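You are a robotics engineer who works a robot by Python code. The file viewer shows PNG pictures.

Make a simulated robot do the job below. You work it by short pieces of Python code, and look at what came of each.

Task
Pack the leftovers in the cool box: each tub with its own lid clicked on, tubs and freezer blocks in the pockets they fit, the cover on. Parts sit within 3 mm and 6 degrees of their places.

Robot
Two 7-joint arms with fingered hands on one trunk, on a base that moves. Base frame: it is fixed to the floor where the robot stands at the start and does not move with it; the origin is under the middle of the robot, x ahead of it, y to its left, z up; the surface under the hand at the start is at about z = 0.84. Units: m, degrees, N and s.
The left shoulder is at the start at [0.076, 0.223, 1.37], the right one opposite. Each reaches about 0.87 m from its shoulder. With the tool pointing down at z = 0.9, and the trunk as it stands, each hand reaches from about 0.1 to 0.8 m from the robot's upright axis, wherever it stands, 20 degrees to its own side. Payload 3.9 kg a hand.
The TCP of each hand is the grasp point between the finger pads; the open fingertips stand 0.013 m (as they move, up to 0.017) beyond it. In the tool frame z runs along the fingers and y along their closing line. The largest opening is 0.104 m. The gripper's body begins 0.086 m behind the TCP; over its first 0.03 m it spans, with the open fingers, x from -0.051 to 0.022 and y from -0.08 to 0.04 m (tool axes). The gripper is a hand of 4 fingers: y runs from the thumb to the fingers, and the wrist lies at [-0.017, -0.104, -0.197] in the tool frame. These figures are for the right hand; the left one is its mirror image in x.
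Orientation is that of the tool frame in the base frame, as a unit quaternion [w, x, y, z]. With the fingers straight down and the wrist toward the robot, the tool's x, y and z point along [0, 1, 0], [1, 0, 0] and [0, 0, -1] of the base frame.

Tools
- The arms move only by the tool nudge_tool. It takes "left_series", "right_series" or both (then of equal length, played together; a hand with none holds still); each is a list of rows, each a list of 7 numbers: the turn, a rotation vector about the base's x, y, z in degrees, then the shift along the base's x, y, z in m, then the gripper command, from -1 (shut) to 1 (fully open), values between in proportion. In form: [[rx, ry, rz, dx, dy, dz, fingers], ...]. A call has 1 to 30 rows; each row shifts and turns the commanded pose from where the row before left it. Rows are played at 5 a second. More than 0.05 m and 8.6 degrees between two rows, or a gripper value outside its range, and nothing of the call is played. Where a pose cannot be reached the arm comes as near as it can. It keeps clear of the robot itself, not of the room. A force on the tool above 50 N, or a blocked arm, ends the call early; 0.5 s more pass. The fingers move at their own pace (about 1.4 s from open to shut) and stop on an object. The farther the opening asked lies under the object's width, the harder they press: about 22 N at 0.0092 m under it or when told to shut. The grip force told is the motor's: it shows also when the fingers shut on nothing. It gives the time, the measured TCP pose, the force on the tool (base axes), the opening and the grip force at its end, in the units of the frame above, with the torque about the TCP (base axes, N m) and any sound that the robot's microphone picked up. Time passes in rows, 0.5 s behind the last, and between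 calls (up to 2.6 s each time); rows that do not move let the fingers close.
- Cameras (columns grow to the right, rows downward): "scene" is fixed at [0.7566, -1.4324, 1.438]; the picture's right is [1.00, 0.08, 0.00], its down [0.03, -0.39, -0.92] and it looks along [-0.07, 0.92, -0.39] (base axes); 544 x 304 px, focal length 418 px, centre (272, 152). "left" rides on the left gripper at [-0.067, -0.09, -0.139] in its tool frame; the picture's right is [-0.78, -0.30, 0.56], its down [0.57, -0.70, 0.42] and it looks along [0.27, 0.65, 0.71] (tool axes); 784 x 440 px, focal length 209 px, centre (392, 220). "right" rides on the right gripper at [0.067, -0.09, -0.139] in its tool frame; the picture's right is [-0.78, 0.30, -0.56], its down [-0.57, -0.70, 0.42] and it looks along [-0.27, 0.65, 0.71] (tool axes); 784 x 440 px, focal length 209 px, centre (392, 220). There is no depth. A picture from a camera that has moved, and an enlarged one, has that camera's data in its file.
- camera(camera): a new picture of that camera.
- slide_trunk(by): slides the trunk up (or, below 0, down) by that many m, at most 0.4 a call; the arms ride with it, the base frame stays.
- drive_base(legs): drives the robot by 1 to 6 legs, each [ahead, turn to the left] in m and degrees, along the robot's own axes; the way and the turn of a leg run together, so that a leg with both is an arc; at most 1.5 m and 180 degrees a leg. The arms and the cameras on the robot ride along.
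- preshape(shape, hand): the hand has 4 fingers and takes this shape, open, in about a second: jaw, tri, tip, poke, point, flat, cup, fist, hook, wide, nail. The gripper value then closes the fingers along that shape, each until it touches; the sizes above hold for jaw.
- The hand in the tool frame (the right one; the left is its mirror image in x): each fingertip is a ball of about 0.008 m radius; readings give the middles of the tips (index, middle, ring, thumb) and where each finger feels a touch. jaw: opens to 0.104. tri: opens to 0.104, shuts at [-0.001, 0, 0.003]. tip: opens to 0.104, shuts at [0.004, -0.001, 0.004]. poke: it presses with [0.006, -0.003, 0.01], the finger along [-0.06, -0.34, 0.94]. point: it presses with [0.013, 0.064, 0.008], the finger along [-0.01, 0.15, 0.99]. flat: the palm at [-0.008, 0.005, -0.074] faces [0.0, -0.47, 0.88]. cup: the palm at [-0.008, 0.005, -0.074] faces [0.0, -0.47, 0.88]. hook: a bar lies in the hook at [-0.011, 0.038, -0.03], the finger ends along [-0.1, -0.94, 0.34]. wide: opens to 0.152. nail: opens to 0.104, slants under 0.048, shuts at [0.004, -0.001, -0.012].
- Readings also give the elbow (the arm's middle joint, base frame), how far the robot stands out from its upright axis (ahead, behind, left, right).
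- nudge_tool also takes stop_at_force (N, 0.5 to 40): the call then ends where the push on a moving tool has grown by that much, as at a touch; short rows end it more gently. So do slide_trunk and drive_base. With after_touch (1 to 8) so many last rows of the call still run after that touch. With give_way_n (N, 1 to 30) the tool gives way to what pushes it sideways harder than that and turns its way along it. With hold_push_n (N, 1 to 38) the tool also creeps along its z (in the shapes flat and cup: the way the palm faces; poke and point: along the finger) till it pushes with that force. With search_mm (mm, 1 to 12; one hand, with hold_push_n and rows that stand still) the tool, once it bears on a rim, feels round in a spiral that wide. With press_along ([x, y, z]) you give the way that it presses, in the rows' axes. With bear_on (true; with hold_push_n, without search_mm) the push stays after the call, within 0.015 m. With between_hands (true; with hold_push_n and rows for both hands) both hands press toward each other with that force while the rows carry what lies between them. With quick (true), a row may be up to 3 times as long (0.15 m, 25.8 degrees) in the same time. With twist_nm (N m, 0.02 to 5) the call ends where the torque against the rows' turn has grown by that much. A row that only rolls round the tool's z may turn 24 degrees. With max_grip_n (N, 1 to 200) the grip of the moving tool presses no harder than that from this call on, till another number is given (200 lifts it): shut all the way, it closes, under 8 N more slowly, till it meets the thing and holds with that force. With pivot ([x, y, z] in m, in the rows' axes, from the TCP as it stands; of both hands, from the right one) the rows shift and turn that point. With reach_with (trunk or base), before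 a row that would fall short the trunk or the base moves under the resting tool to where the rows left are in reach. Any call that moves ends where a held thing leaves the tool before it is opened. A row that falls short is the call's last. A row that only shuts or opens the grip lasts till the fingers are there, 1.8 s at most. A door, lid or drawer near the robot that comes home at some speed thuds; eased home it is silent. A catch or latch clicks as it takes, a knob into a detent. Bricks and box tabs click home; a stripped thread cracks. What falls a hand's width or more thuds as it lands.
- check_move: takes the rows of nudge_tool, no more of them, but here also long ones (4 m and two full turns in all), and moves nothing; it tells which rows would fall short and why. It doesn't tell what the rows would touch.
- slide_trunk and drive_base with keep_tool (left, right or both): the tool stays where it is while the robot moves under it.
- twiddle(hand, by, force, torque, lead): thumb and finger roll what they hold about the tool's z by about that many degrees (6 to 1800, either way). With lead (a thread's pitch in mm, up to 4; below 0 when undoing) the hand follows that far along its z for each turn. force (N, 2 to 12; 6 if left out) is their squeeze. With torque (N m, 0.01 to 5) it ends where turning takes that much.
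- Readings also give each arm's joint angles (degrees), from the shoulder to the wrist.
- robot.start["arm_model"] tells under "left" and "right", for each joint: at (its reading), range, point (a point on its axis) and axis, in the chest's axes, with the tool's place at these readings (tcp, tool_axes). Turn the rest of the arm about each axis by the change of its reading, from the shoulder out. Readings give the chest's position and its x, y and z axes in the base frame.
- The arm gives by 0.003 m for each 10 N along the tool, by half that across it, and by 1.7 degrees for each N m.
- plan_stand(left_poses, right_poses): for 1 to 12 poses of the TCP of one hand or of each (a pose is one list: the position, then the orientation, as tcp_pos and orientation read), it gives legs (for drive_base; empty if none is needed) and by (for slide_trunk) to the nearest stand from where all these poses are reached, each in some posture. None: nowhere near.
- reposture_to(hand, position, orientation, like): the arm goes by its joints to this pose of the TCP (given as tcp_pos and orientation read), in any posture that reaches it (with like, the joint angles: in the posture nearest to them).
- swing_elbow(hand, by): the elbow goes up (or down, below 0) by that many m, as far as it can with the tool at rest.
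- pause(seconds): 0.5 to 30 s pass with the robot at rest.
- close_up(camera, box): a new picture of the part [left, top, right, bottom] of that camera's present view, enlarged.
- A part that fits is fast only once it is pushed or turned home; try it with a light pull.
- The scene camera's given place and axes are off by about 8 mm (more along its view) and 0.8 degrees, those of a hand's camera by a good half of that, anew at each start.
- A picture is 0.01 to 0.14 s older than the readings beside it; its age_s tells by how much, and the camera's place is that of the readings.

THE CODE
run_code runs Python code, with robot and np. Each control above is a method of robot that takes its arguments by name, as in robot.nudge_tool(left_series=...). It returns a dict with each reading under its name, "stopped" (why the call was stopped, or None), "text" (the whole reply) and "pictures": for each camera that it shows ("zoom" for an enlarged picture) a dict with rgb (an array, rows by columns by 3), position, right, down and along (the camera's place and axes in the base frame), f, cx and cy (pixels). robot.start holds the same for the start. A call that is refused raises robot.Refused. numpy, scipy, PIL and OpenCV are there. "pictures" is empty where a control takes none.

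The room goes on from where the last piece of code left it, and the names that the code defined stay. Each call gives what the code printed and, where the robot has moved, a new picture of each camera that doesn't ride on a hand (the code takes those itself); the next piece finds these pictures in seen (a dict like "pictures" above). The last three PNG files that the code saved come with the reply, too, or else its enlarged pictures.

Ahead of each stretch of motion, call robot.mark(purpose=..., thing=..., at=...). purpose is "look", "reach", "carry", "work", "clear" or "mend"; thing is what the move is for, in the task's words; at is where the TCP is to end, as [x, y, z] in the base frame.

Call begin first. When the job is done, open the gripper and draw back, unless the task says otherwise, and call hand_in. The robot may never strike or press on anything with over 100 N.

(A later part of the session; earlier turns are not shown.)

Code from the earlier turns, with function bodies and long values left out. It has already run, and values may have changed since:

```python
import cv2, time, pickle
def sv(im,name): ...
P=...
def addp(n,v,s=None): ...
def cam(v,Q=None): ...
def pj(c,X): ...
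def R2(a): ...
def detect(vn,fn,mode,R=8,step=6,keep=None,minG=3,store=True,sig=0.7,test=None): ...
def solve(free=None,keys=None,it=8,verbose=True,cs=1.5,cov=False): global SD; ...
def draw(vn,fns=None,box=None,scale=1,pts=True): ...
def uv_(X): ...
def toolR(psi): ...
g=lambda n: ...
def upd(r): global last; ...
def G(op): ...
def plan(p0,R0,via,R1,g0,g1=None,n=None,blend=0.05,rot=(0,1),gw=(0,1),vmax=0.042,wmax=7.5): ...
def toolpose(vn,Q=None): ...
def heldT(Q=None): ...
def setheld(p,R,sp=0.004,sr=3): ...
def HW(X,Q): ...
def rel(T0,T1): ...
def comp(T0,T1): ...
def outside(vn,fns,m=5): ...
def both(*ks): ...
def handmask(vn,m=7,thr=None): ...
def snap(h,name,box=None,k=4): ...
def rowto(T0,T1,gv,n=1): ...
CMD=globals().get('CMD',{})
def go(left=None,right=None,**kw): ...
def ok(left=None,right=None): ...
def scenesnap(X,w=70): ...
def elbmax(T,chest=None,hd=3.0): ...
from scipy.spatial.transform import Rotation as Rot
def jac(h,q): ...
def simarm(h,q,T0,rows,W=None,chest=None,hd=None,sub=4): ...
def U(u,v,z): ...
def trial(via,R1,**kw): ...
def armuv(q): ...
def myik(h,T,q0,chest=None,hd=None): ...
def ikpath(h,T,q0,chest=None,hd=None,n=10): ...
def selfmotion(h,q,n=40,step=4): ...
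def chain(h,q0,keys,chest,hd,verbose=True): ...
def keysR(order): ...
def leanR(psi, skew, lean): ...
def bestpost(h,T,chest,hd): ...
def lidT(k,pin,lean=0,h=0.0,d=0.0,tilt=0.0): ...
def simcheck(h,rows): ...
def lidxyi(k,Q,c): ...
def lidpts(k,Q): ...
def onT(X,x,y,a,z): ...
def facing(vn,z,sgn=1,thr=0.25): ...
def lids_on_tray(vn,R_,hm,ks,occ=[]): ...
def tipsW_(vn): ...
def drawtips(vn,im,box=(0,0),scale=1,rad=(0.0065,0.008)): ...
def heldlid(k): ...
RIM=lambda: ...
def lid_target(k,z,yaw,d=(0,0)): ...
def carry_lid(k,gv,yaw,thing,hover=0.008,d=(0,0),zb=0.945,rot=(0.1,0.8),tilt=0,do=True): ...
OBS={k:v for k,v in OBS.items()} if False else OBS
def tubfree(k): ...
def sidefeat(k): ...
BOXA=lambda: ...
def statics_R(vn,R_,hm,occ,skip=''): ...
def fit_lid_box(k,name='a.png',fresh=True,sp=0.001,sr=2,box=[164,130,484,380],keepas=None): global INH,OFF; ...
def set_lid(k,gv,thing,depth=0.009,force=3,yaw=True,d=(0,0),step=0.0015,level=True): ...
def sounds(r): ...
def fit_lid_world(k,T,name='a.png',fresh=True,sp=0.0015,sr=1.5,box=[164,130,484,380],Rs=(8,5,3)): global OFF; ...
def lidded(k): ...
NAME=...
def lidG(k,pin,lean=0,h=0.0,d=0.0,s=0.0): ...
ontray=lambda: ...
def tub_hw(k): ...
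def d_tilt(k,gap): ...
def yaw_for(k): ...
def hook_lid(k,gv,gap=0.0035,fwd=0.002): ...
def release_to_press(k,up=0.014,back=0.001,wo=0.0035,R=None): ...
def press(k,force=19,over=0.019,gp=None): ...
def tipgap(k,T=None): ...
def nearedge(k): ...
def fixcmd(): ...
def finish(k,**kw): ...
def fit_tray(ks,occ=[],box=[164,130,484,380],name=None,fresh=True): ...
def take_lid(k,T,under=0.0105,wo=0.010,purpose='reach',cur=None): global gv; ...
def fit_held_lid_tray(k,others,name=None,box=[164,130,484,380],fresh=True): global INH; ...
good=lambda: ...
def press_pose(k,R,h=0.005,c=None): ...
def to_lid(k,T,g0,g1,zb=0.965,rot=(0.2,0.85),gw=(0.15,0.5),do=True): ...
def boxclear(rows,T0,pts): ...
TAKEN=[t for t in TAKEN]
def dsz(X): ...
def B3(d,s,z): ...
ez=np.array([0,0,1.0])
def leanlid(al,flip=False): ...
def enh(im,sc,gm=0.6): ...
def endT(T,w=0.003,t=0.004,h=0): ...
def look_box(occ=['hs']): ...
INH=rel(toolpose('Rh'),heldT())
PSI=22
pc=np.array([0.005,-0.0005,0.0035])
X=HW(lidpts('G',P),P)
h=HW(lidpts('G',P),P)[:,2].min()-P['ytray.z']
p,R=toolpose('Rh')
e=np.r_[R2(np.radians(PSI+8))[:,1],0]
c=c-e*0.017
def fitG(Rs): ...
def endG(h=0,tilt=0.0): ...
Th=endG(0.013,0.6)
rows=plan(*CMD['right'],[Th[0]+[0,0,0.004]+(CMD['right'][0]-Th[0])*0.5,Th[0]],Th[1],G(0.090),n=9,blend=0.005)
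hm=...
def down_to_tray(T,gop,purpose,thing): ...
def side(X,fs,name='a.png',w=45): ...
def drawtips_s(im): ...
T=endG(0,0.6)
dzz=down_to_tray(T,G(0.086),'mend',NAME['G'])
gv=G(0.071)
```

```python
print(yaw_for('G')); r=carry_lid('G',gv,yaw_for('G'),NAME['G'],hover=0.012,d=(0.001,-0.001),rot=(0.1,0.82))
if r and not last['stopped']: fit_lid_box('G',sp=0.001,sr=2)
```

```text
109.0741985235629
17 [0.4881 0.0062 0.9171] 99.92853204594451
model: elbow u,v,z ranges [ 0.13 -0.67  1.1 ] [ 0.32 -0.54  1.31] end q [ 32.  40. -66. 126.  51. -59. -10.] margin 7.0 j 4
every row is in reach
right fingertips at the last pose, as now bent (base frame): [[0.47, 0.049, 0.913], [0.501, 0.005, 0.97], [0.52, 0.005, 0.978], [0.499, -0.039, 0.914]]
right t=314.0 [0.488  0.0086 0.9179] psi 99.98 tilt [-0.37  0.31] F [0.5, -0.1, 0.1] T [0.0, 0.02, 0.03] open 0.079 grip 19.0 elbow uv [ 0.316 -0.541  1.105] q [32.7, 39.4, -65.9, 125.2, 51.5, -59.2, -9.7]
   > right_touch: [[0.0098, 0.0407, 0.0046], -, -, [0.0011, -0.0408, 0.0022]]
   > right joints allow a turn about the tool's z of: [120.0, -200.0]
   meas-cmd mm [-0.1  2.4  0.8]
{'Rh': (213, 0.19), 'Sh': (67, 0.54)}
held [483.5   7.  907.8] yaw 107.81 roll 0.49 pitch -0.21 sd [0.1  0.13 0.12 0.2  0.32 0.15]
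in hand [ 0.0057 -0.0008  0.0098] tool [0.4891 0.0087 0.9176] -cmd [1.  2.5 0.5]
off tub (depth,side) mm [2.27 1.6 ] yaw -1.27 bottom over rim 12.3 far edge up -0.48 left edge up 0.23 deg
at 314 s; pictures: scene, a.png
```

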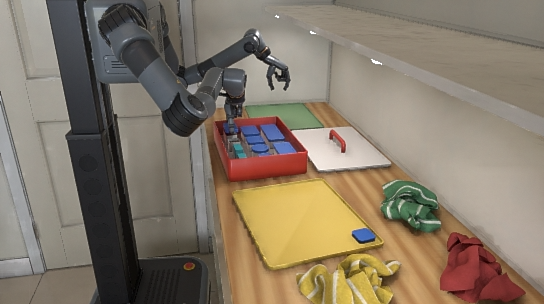

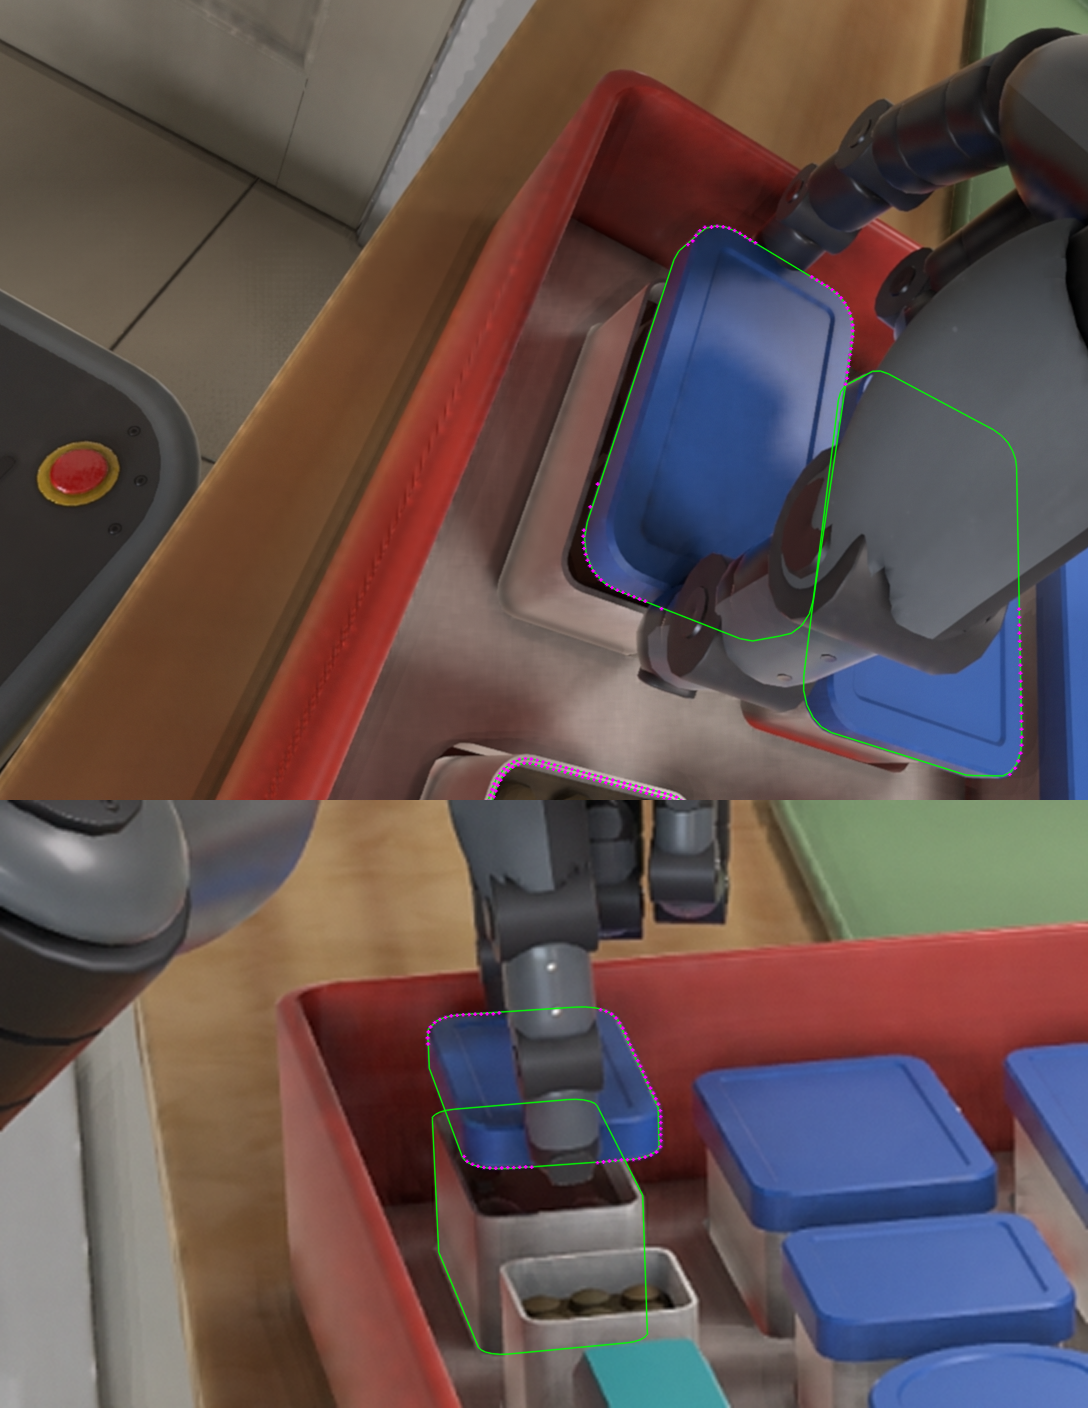

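```python
hm=handmask('Rh'); oc=outside('Rh',['hs'],5)
a0=draw('Rh',['hs','tGo','iG','uG'],box=[620,300,1020,780],scale=2)
for R_ in(5,3):
    detect('Rh','tGo','any',R=R_,step=4,keep=both(hm,oc),sig=1.0,minG=2); detect('Rh','iG','up',R=R_,step=4,keep=both(hm,oc),sig=1.0)
    solve(free=lambda q:q.startswith(('Rh','h.')),cs=R_/3)
p,R=heldT(); INH=rel(toolpose('Rh'),heldT()); print(((p[:2]-g('tG'))@R2(BOXA())*1000).round(2),np.degrees(P['h.a']-P['tG.a'])%180,(p[2]-RIM())*1000)
sv(np.hstack([a0,draw('Rh',['hs','tGo','iG'],box=[620,300,1020,780],scale=2)]),'a.png')
```

```text
{'Rh': (312, 0.15)}
{'Rh': (318, 0.12)}
[1.86 1.54] 178.56690922625646 12.57829791816134
at 314 s; pictures: a.png
```

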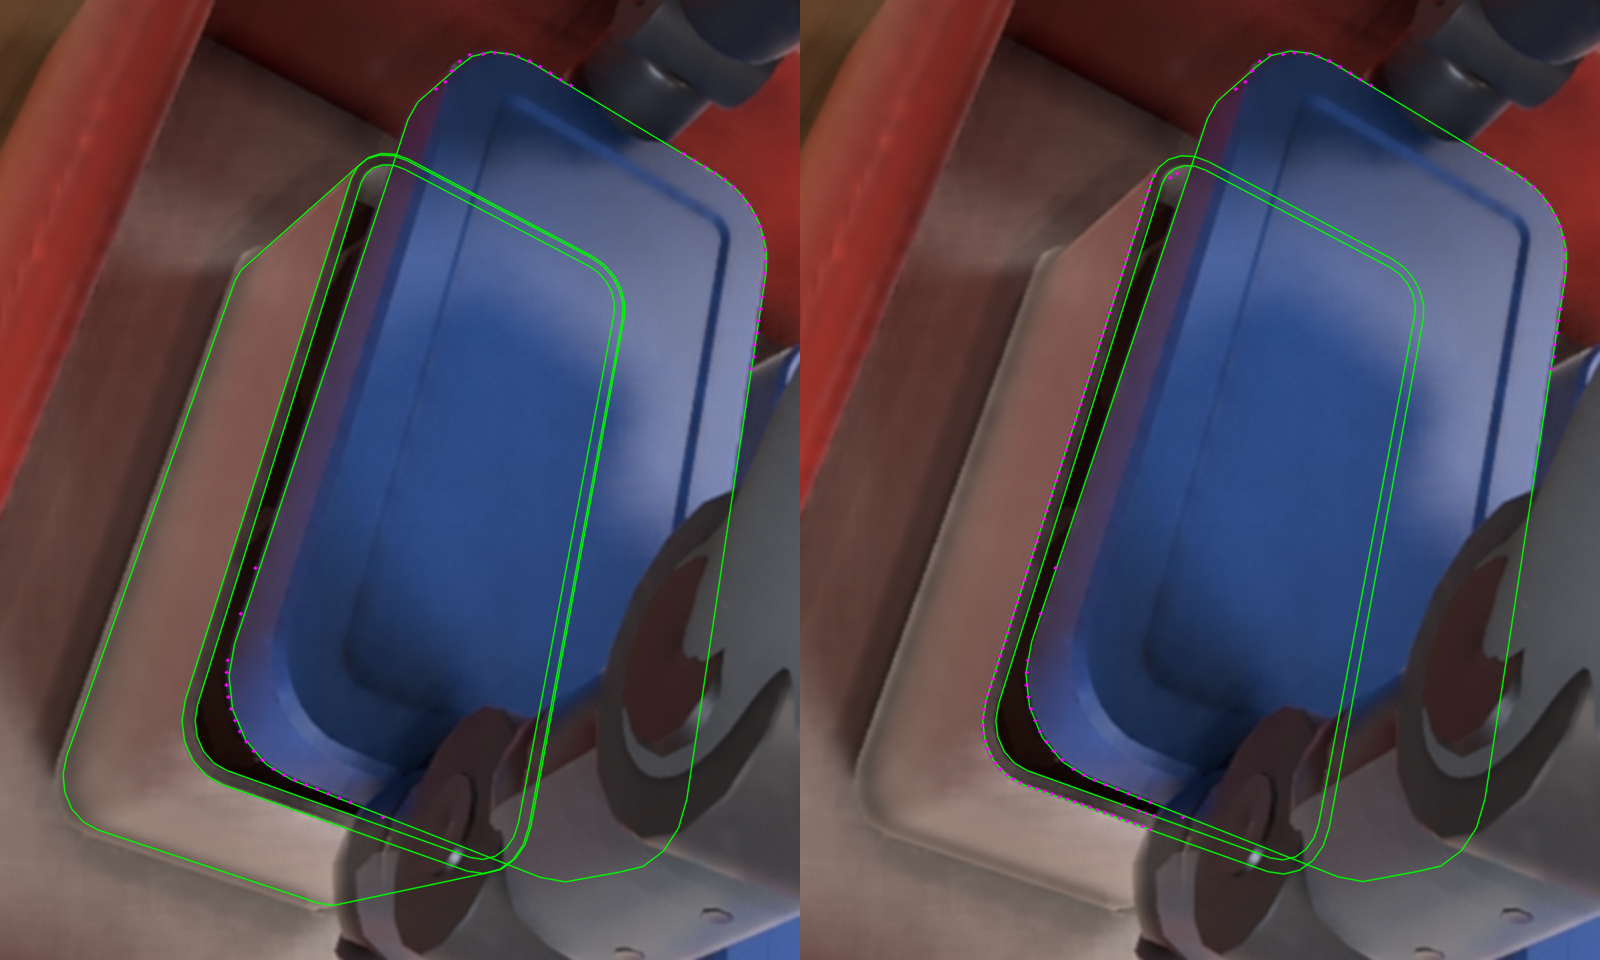

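```python
r=set_lid('G',gv,NAME['G'],depth=0.008,step=0.0017); fit_lid_box('G',sp=0.0007,sr=1.2)
```

```text
corr [-0.02 -0.33  1.43] [-1.4 -1.9 -9. ]
right t=316.4 [0.4863 0.0059 0.9001] psi 101.25 tilt [-0.66 -0.3 ] F [0.1, 0.4, 1.1] T [0.01, 0.0, -0.02] open 0.0775 grip 16.8 elbow uv [ 0.313 -0.542  1.102] q [31.7, 39.4, -67.3, 123.4, 51.0, -56.9, -12.7]
   > right_touch: [[0.01, 0.0407, 0.0047], -, -, [0.0006, -0.041, 0.0034]]
   > right joints allow a turn about the tool's z of: [120.0, -200.0]
   > stopped in row 8 (right hand): the force on the tool changed by as much as was asked; the commanded pose now lies on the row's line, as far along as the tool got
{'Rh': (229, 0.18), 'Sh': (60, 0.4)}
held [483.    4.1 889.8] yaw 109.41 roll -0.13 pitch -0.25 sd [0.1  0.14 0.12 0.22 0.31 0.15]
in hand [ 0.0056 -0.001   0.0095] tool [0.4883 0.0061 0.8994] -cmd [ 2.   0.2 -0.7]
off tub (depth,side) mm [ 0.86 -0.94] yaw 0.33 bottom over rim -5.6 far edge up 0.13 left edge up 0.26 deg
at 316 s; pictures: scene, a.png
```

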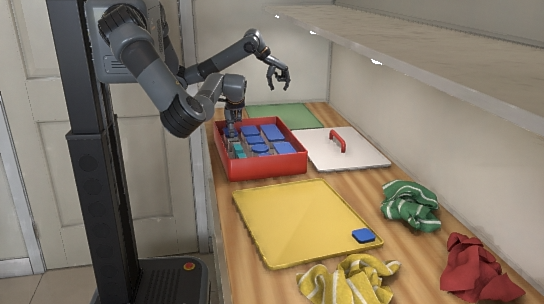

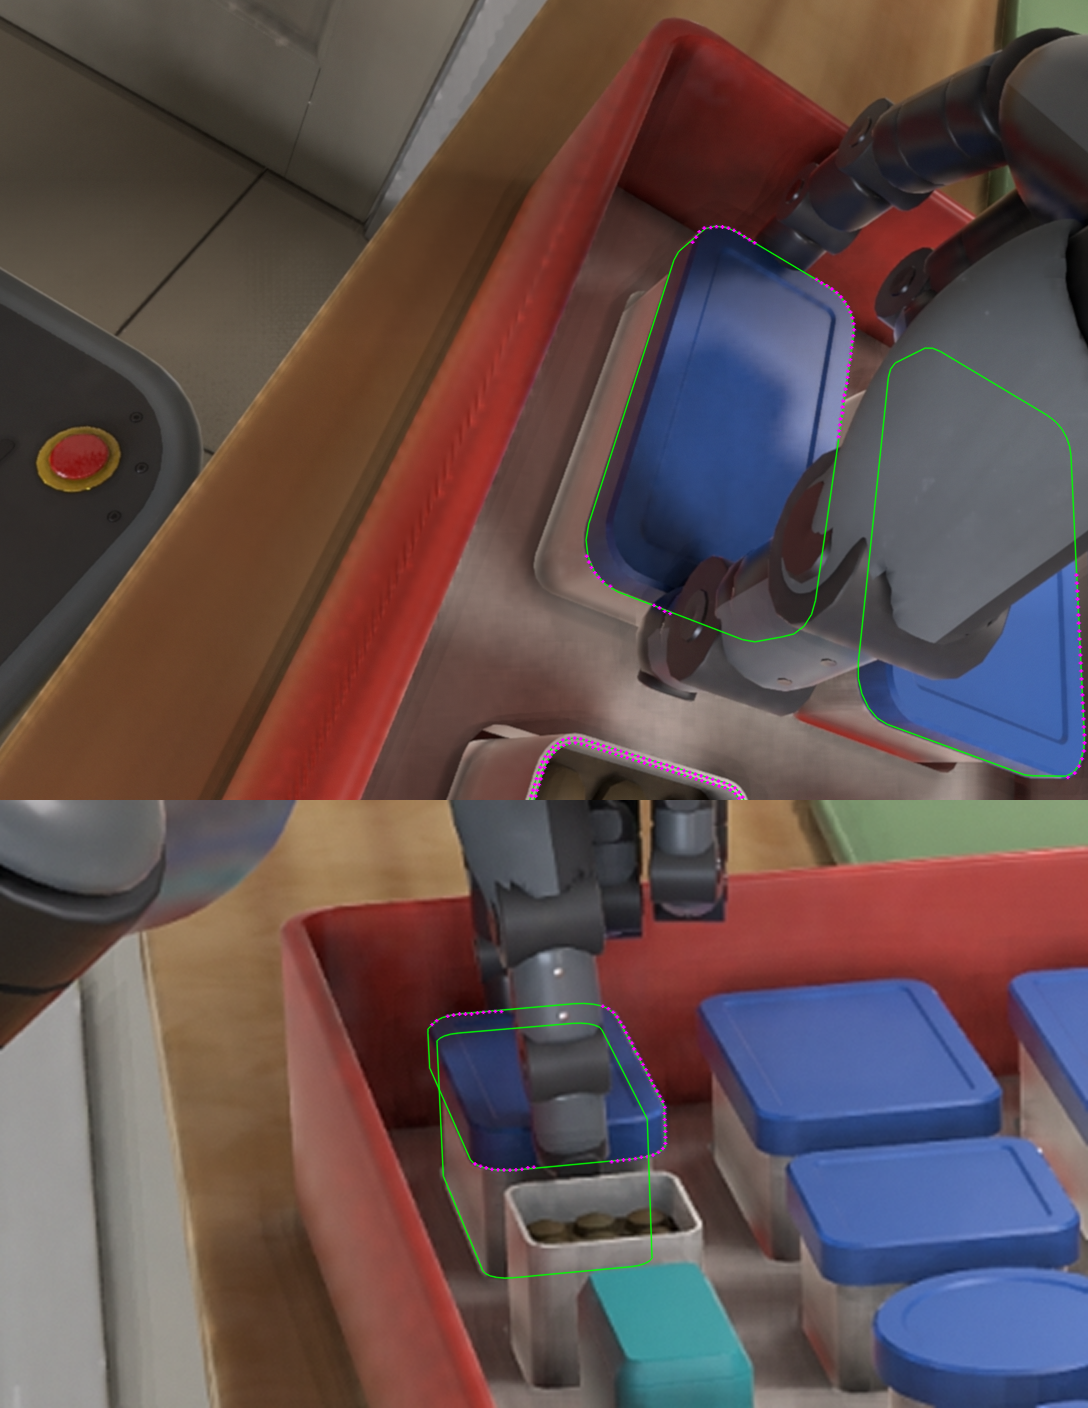

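```python
PO=0.016
print(finish('G',up=0.016,back=0.0005,wo=0.0377))
```

```text
right t=318.9 [0.4872 0.0076 0.9165] psi 101.36 tilt [-0.09 -0.24] F [-0.4, -0.2, 0.4] T [0.02, 0.03, -0.03] open 0.0208 grip 0.1 elbow uv [ 0.319 -0.544  1.106] q [33.2, 39.3, -66.4, 125.1, 51.8, -59.3, -10.9]
   > right joints allow a turn about the tool's z of: [130.0, -200.0]
   meas-cmd mm [ 2.  -1.1 -0.3]
{'Rh': (254, 0.17), 'Sh': (77, 0.31)}
held [482.3   4.4 889.8] yaw 108.73 roll 0.15 pitch -0.22 sd [0.09 0.1  0.11 0.19 0.38 0.15]
tool [0.4883 0.0083 0.9161] -cmd [ 3.1 -0.4 -0.7]
off tub (depth,side) mm [ 0.28 -0.4 ] yaw -0.35 bottom over rim -5.66 far edge up -0.15 left edge up 0.22 deg
right t=321.3 [0.4869 0.0079 0.9112] psi 101.48 tilt [-0.02  0.23] F [0.8, 0.3, 2.4] T [0.01, -0.01, -0.01] open 0.0153 grip 0.1 elbow uv [ 0.316 -0.542  1.103] q [33.0, 39.0, -66.7, 124.1, 52.1, -58.7, -11.4]
   > right_touch: [[0.0121, 0.015, 0.0131], -, -, [0.0045, -0.0195, 0.0132]]
   > right joints allow a turn about the tool's z of: [130.0, -200.0]
   > heard: snap
   > stopped in row 9 (right hand): the force on the tool changed by as much as was asked; the commanded pose now lies on the row's line, as far along as the tool got
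['heard: snap'] [[0.0076, 0.0138, 0.0041], [-0.011, -0.0024, -0.0459], [-0.0297, -0.0075, -0.054], [0.0, -0.0176, 0.0027]]
{'Rh': (254, 0.17), 'Sh': (75, 0.43)}
held [482.3   4.4 888.6] yaw 109.32 roll 0.06 pitch -0.20 sd [0.09 0.1  0.11 0.19 0.37 0.16]
tool [0.4874 0.0086 0.9101] -cmd [ 0.5  0.7 -1.1]
off tub (depth,side) mm [ 0.23 -0.44] yaw 0.25 bottom over rim -6.85 far edge up -0.06 left edge up 0.20 deg
True
at 321 s; pictures: scene, b.png, a.png
```

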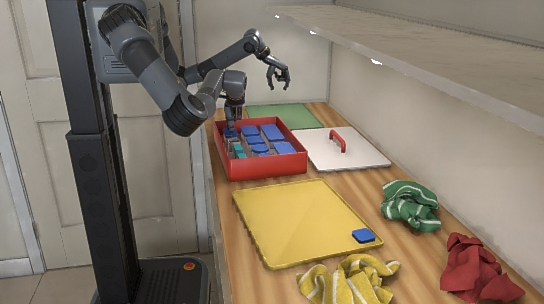

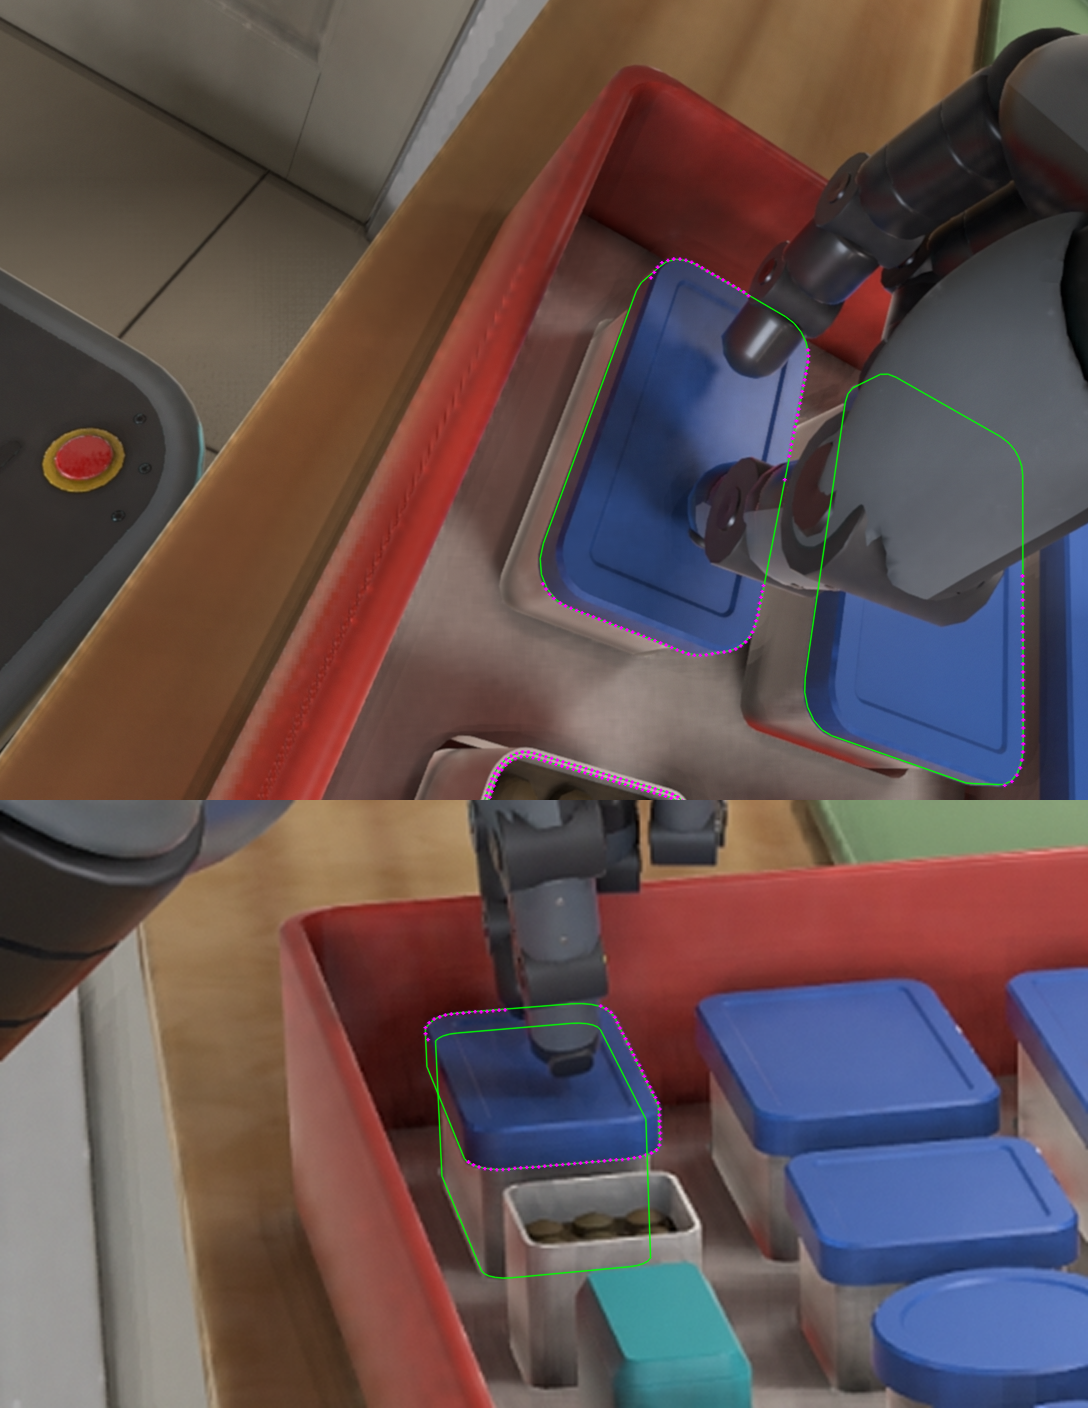

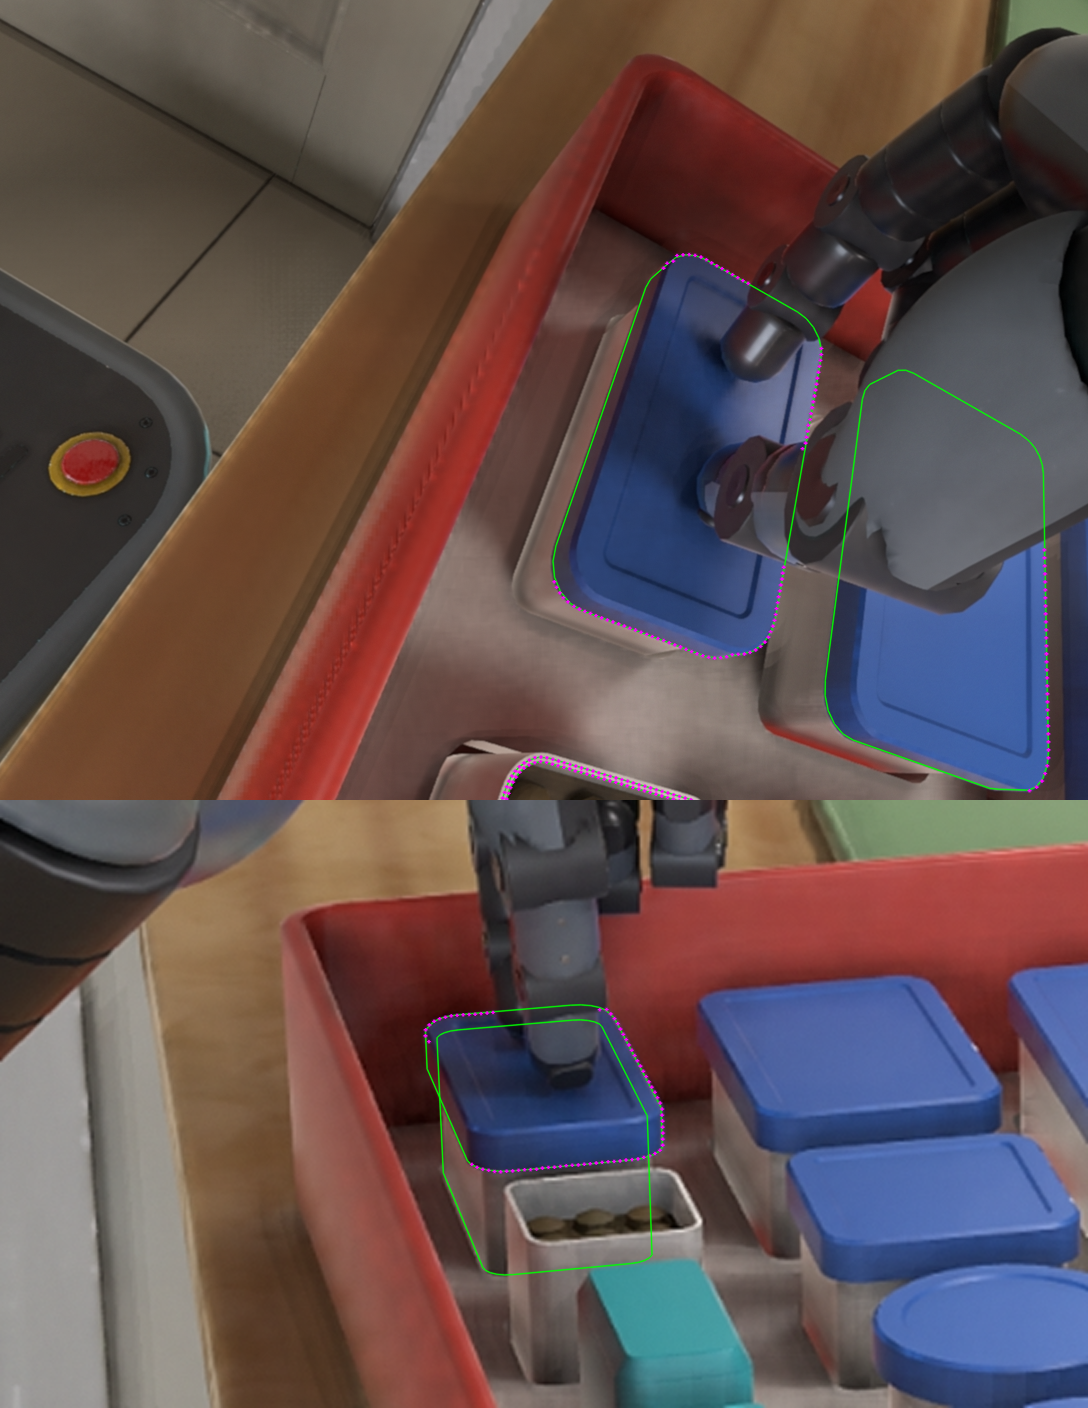

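```python
pinH=np.degrees(P['lH.a'])-90; LEAN=5
def lidH(h=0,d=-0.0033):
    T=lidT('H',pinH,LEAN,h,d,tilt=0.5); return T
ch=np.array(last['chest position']); DZ=0.08
Ta=lidH(h=0.014+DZ); T0=CMD['right']; e=Ta[0]-T0[0]; e[2]=0; e/=np.linalg.norm(e)
# turn through the short way that the wrist allows: two halves
Rm_=leanR(13,9,2)
mid=np.r_[(T0[0][:2]+Ta[0][:2])/2,0.965]
via=[np.r_[T0[0][:2],0.965],mid,Ta[0]]
rows=plan(*T0,via,Ta[1],G(PO),G(0.046+0.005),n=28,blend=0.03,rot=(0.1,0.98),gw=(0.3,0.6))
print(len(rows),np.linalg.norm(rows[:,:3],axis=1).max(),rows[:,2].sum(),np.linalg.norm(rows[:,3:6],axis=1).max()); simcheck('right',rows); ok(right=rows)
o=simarm('right',last['right_joint angles'],T0,rows); q=o[-1,3:]
chain('right',q,[('grasp',lidH())],ch-[0,0,DZ],9.8)
chain('right',q,[('tub',(np.r_[g('tH'),0.96],leanR(10,9,LEAN))),('tub',(np.r_[g('tH'),0.90],leanR(10,9,LEAN)))],ch,9.8)
print(uv_(Ta[0]),uv_(Ta[0]+Ta[1]@np.array([-0.017,-0.104,-0.197])),uv_(Ta[0]+Ta[1]@np.array([0.067,-0.09,-0.139])))
```

```text
28 7.799861820719854 -175.56102506145305 0.029006792674508276
model: elbow u,v,z ranges [ 0.17 -0.64  1.11] [ 0.35 -0.54  1.16] end q [ 41.  43. -25.  49.  16. -77.  90.] margin 8.0 j 4
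every row is in reach
right fingertips at the last pose, as now bent (base frame): [[0.911, -0.569, 0.945], [0.884, -0.558, 0.994], [0.864, -0.56, 1.0], [0.895, -0.541, 0.946]]
grasp [ 42.  42. -26.  46.  15. -75.  91.] elbow [ 0.35 -0.56  1.08] margin 38.0 j 6 err 0.000
tub [ 12.  35. -66. 138. -10. -94.  75.] elbow [ 0.22 -0.53  1.05] margin 6.0 j 4 err 0.000
tub [  9.  37. -69. 130. -14. -84.  79.] elbow [ 0.2  -0.54  1.05] margin 7.0 j 4 err 0.000
[[ 0.7153 -0.7799  0.9499]] [[ 0.681  -0.6769  1.1452]] [[ 0.7697 -0.6905  1.0947]]
at 321 s; pictures: scene
```

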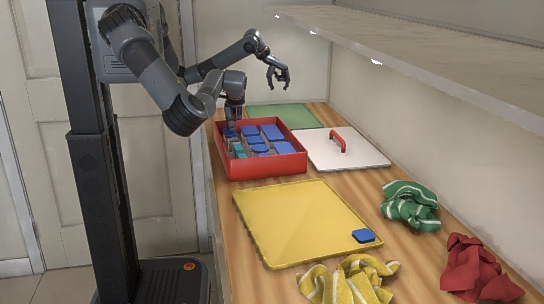

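```python
for dz in(0,0.02,0.04):
    for ln in(5,7):
        LEAN=ln; print(dz,ln,end=' '); chain('right',q,[('grasp',lidH(-0.004))],ch-[0,0,dz],9.8)
LEAN=6
Ta=lidH(h=0.014); via=[np.r_[T0[0][:2],0.965],mid,Ta[0]+[-0.01,0.005,0.05],Ta[0]]
rows=plan(*T0,via,Ta[1],G(PO),G(0.046+0.005),n=28,blend=0.03,rot=(0.08,0.93),gw=(0.3,0.6))
print(np.linalg.norm(rows[:,:3],axis=1).max()); simcheck('right',rows); print(robot.check_move(right_series=np.vstack([rows,[[0,0,0,0,0,-0.018,0]]]).tolist())['text'])
```

```text
0 5 grasp [ 52.  33. -52.  16.  33. -55.  95.] elbow [ 0.4  -0.51  1.16] margin 14.0 j 4 err 0.000
0 7 grasp [ 47.  34. -33.  23.  16. -57.  95.] elbow [ 0.38 -0.52  1.15] margin 21.0 j 4 err 0.000
0.02 5 grasp [ 46.  35. -32.  28.  16. -63.  93.] elbow [ 0.38 -0.53  1.13] margin 26.0 j 4 err 0.000
0.02 7 grasp [ 43.  37. -30.  33.  15. -63.  95.] elbow [ 0.37 -0.53  1.13] margin 31.0 j 4 err 0.000
0.04 5 grasp [ 44.  38. -29.  36.  15. -68.  93.] elbow [ 0.37 -0.54  1.11] margin 34.0 j 4 err 0.000
0.04 7 grasp [ 41.  39. -28.  40.  15. -67.  94.] elbow [ 0.36 -0.55  1.11] margin 38.0 j 4 err 0.000
8.075006193472932
model: elbow u,v,z ranges [ 0.16 -0.63  1.11] [ 0.37 -0.53  1.15] end q [ 44.  35. -29.  30.  14. -63.  93.] margin 7.0 j 4
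every row is in reach
right fingertips at the last pose, as now bent (base frame): [[0.911, -0.569, 0.847], [0.884, -0.559, 0.895], [0.863, -0.56, 0.901], [0.895, -0.542, 0.848]]
at 321 s; pictures: scene
```

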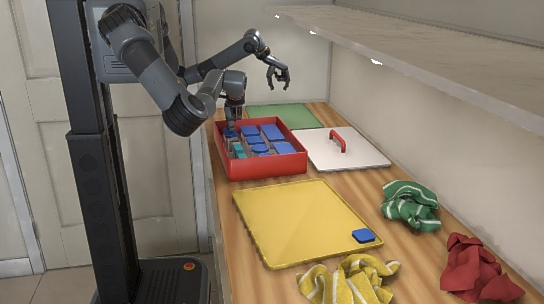

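```python
robot.mark(purpose='reach',thing=NAME['H'],at=Ta[0].tolist()); go(right=rows)
hm=fit_tray('H',name='b.png'); tipgap('H'); tipgap('H',lidH()); print(last['right_fingertips'])
side(np.r_[g('lH'),0.86],['lH'])
```

```text
right t=327.3 [ 0.8978 -0.5561  0.868 ] psi -74.30 tilt [0.71 5.77] F [0.0, 0.0, -0.1] T [-0.02, -0.02, -0.03] open 0.0492 grip 0.1 elbow uv [ 0.376 -0.524  1.149] q [44.3, 34.6, -26.3, 29.5, 11.6, -62.6, 92.6]
   > right joints allow a turn about the tool's z of: [0.0, -70.0]
   meas-cmd mm [-1.8  1.1 -1.8]
{'Rh': (93, 0.22)}
tool [ 0.8983 -0.5564  0.8679] - cmd [-1.3  0.8 -1.9] - meas [ 0.5 -0.3 -0.1] sd [0.36 0.36 0.25]
tip centres from own lid [ 5.4 15.2] room [(np.float64(12.3), 'rim'), (np.float64(31.9), 'rim')] height [19.4 19.9]
tip centres from own lid [ 6.7 14. ] room [(np.float64(11.1), 'rim'), (np.float64(31.1), 'rim')] height [7.4 7.7]
[[0.0103, 0.0314, 0.0039], [-0.011, -0.0024, -0.0459], [-0.0297, -0.0075, -0.054], [0.0001, -0.0343, 0.0031]]
at 327 s; pictures: scene, b.png, a.png
```

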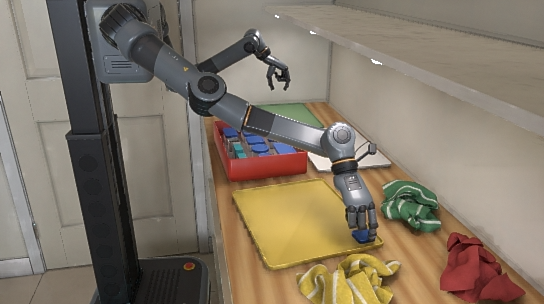

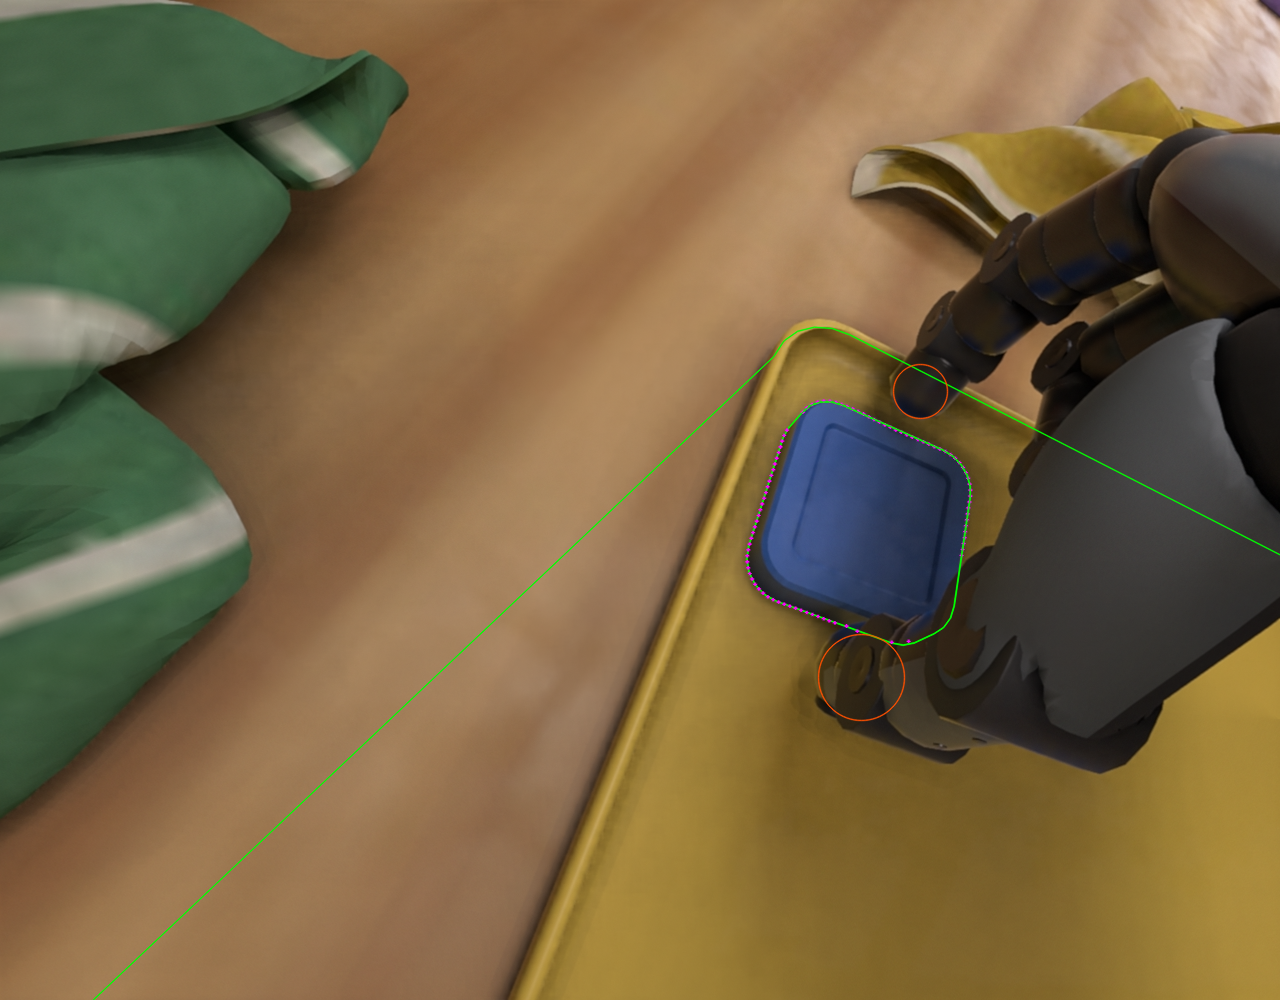

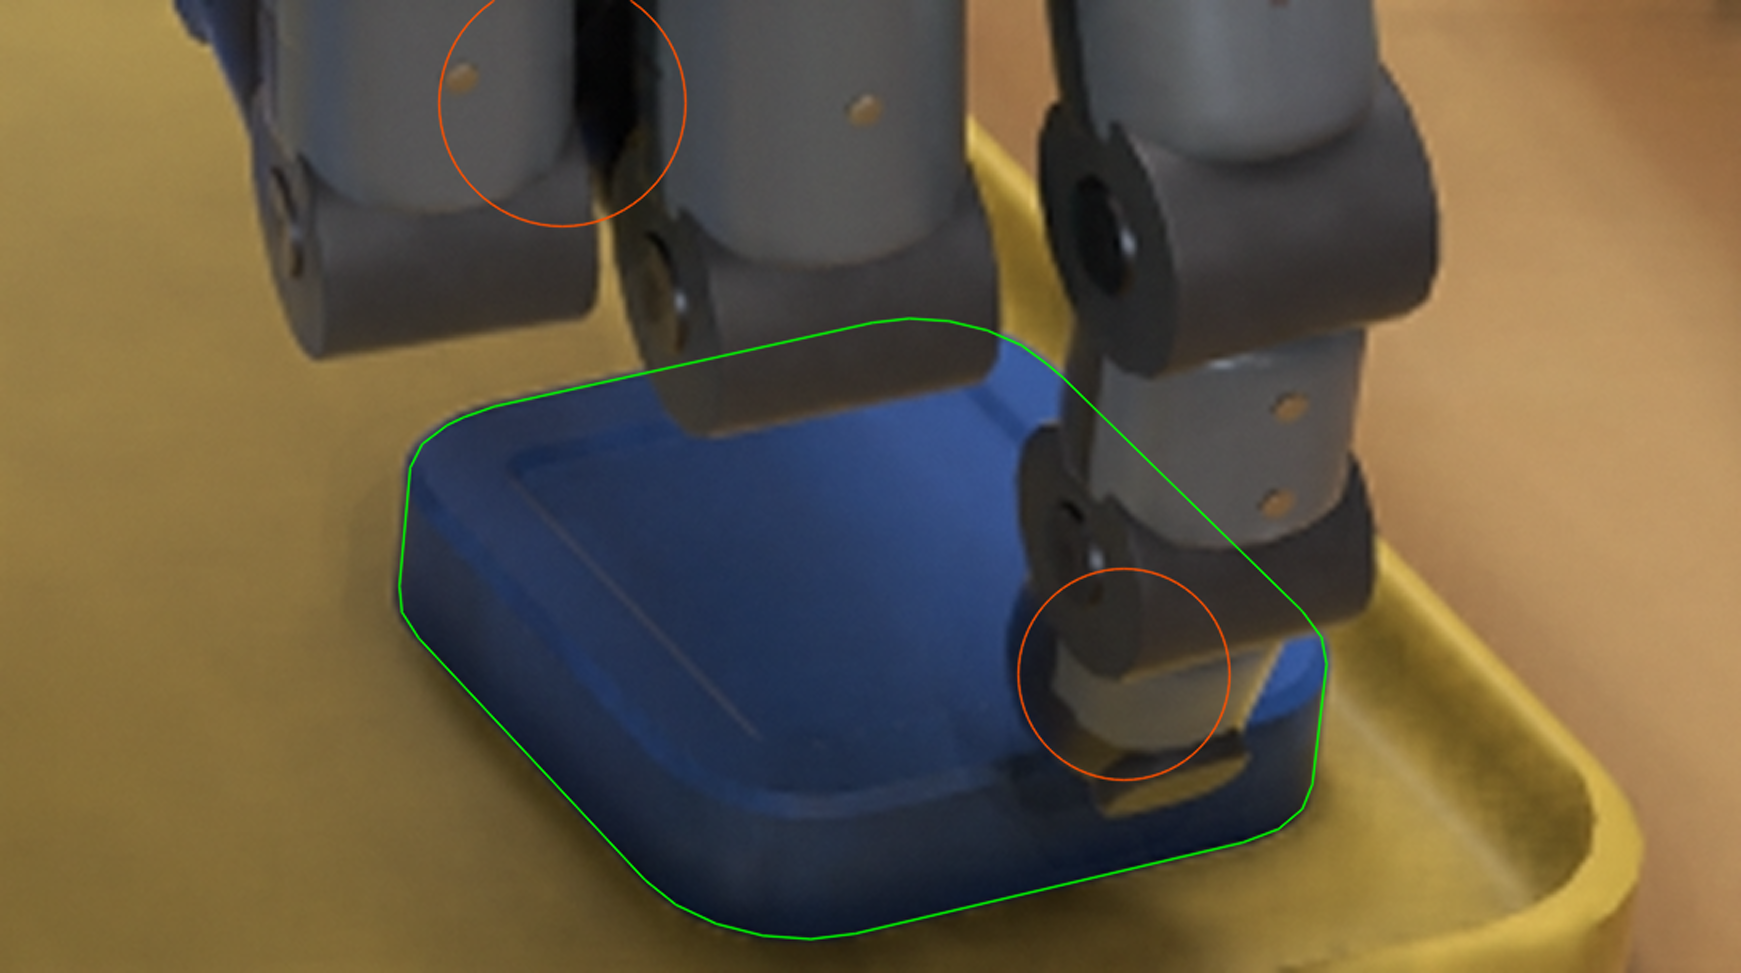

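```python
import inspect
dzz=down_to_tray(lidH(),G(0.051),'reach',NAME['H'])
print(last['right_tcp_pos'],last['right_fingertips'])
snap('right','Rh',[164,130,484,380])
fit_tray(['H']) if False else None
sv(drawtips('Rh',draw('Rh',['lH'])),'a.png')
```

```text
correction [-0.1  -0.23  0.08] [  1.3  -0.8 -12.1]
right t=329.4 [ 0.9002 -0.5587  0.8562] psi -74.21 tilt [0.32 6.06] F [0.2, -0.4, 0.9] T [0.02, 0.01, 0.01] open 0.0493 grip 0.1 elbow uv [ 0.394 -0.507  1.16 ] q [48.8, 31.8, -29.6, 18.7, 12.9, -56.6, 92.8]
   > right_touch: [[0.0044, 0.0354, 0.0128], -, -, -]
   > right joints allow a turn about the tool's z of: [0.0, -70.0]
   > stopped in row 7 (right hand): the force on the tool changed by as much as was asked; the commanded pose now lies on the row's line, as far along as the tool got
above nominal 0.4 mm
[0.9002, -0.5587, 0.8562] [[0.0103, 0.0314, 0.0039], [-0.011, -0.0024, -0.0459], [-0.0297, -0.0075, -0.054], [0.0001, -0.0343, 0.0031]]
at 329 s; pictures: scene, a.png
```

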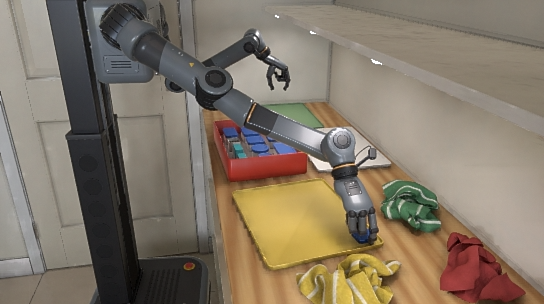

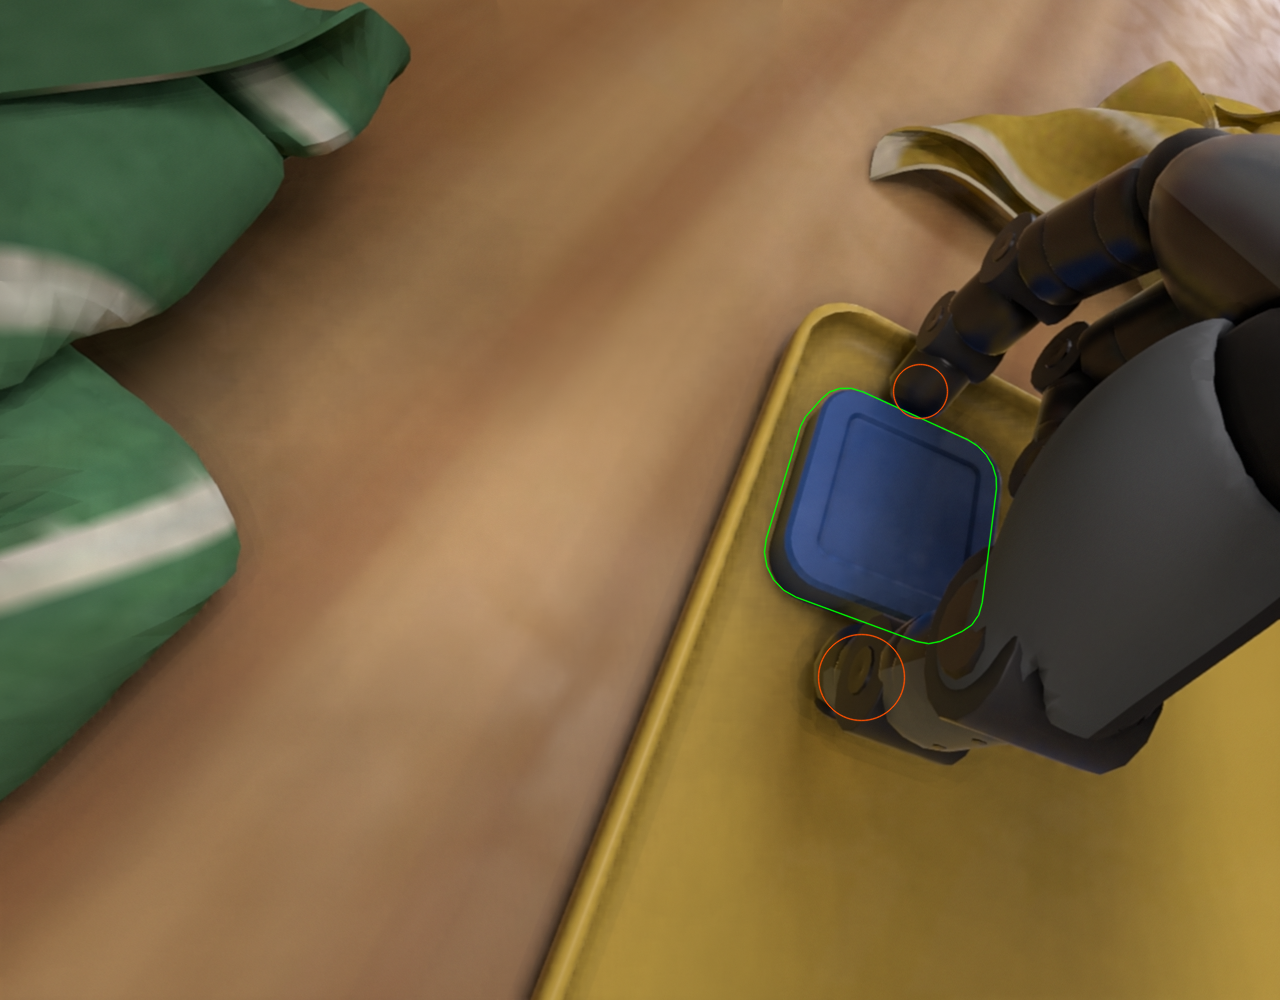

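```python
print({k:round(v,4) for k,v in P.items() if k.startswith(('lH','ytray','lid.','tH'))})
fit_tray(['H'],name='a.png'); tipgap('H')
print(last['text'])
```

```text
{'ytray.z': np.float64(0.8453), 'lid.h': np.float64(0.0102), 'lid.r': np.float64(0.0092), 'lH.x': np.float64(0.9055), 'lH.y': np.float64(-0.5579), 'lH.a': np.float64(0.4319), 'lH.L': np.float64(0.0461), 'lH.W': np.float64(0.0459), 'tH.x': np.float64(0.5099), 'tH.y': np.float64(-0.0754), 'tH.a': np.float64(0.3403), 'tH.h': np.float64(0.0498), 'lid.c': np.float64(0.0013), 'lid.b': 0.0065}
{'Rh': (82, 0.41)}
tool [ 0.9004 -0.5583  0.8558] - cmd [ 0.2  0.4 -0.4] - meas [ 0.2  0.4 -0.4] sd [0.35 0.34 0.25]
tip centres from own lid [ 8.  12.6] room [(np.float64(9.7), 'rim'), (np.float64(30.7), 'rim')] height [7.6 7.7]
time: 329.4
left_tcp_pos: [0.6425, 0.2819, 0.994]
left_orientation: [0.002, 0.619, 0.785, 0.001]
left_force: [-0.3, -0.4, 0.4]
left_wrist_torque: [0.01, -0.02, -0.01]
left_opening: 0.0378
left_finger_force: 0.0
left_shape: tip
left_fingertips: [[-0.0087, 0.0251, 0.0036], [0.0106, -0.0038, -0.0463], [0.0302, -0.0066, -0.0536], [0.0001, -0.026, 0.0019]]
left_joint angles: [7.1, 22.8, -3.1, 116.7, 14.8, -84.7, 17.8]
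left_elbow: [0.2278, 0.2348, 1.0353]
right_tcp_pos: [0.9002, -0.5587, 0.8562]
right_orientation: [-0.01, 0.989, 0.137, 0.052]
right_force: [0.2, -0.4, 0.9]
right_wrist_torque: [0.02, 0.01, 0.01]
right_opening: 0.0493
right_finger_force: 0.1
right_shape: tip
right_fingertips: [[0.0103, 0.0314, 0.0039], [-0.011, -0.0024, -0.0459], [-0.0297, -0.0075, -0.054], [0.0001, -0.0343, 0.0031]]
right_touch: [[0.0044, 0.0354, 0.0128], -, -, -]
right_joint angles: [48.8, 31.8, -29.6, 18.7, 12.9, -56.6, 92.8]
right_elbow: [0.5166, -0.3816, 1.1597]
right joints allow a turn about the tool's z of: [0.0, -70.0]
trunk travel left (down, up): [-0.747, 0.193]
robot x, y, heading: [0.1485, -0.1146, 9.7]
stands out: [0.719, 0.241, 0.399, 0.622]
chest position: [0.148, -0.1155, 1.2946]
chest axes: [[0.9849, 0.1729, 0.0002], [-0.1729, 0.9849, 0.0001], [-0.0002, -0.0002, 1.0]]
stops so far: 3
stopped in row 7 (right hand): the force on the tool changed by as much as was asked; the commanded pose now lies on the row's line, as far along as the tool got
at 329 s; pictures: a.png
```

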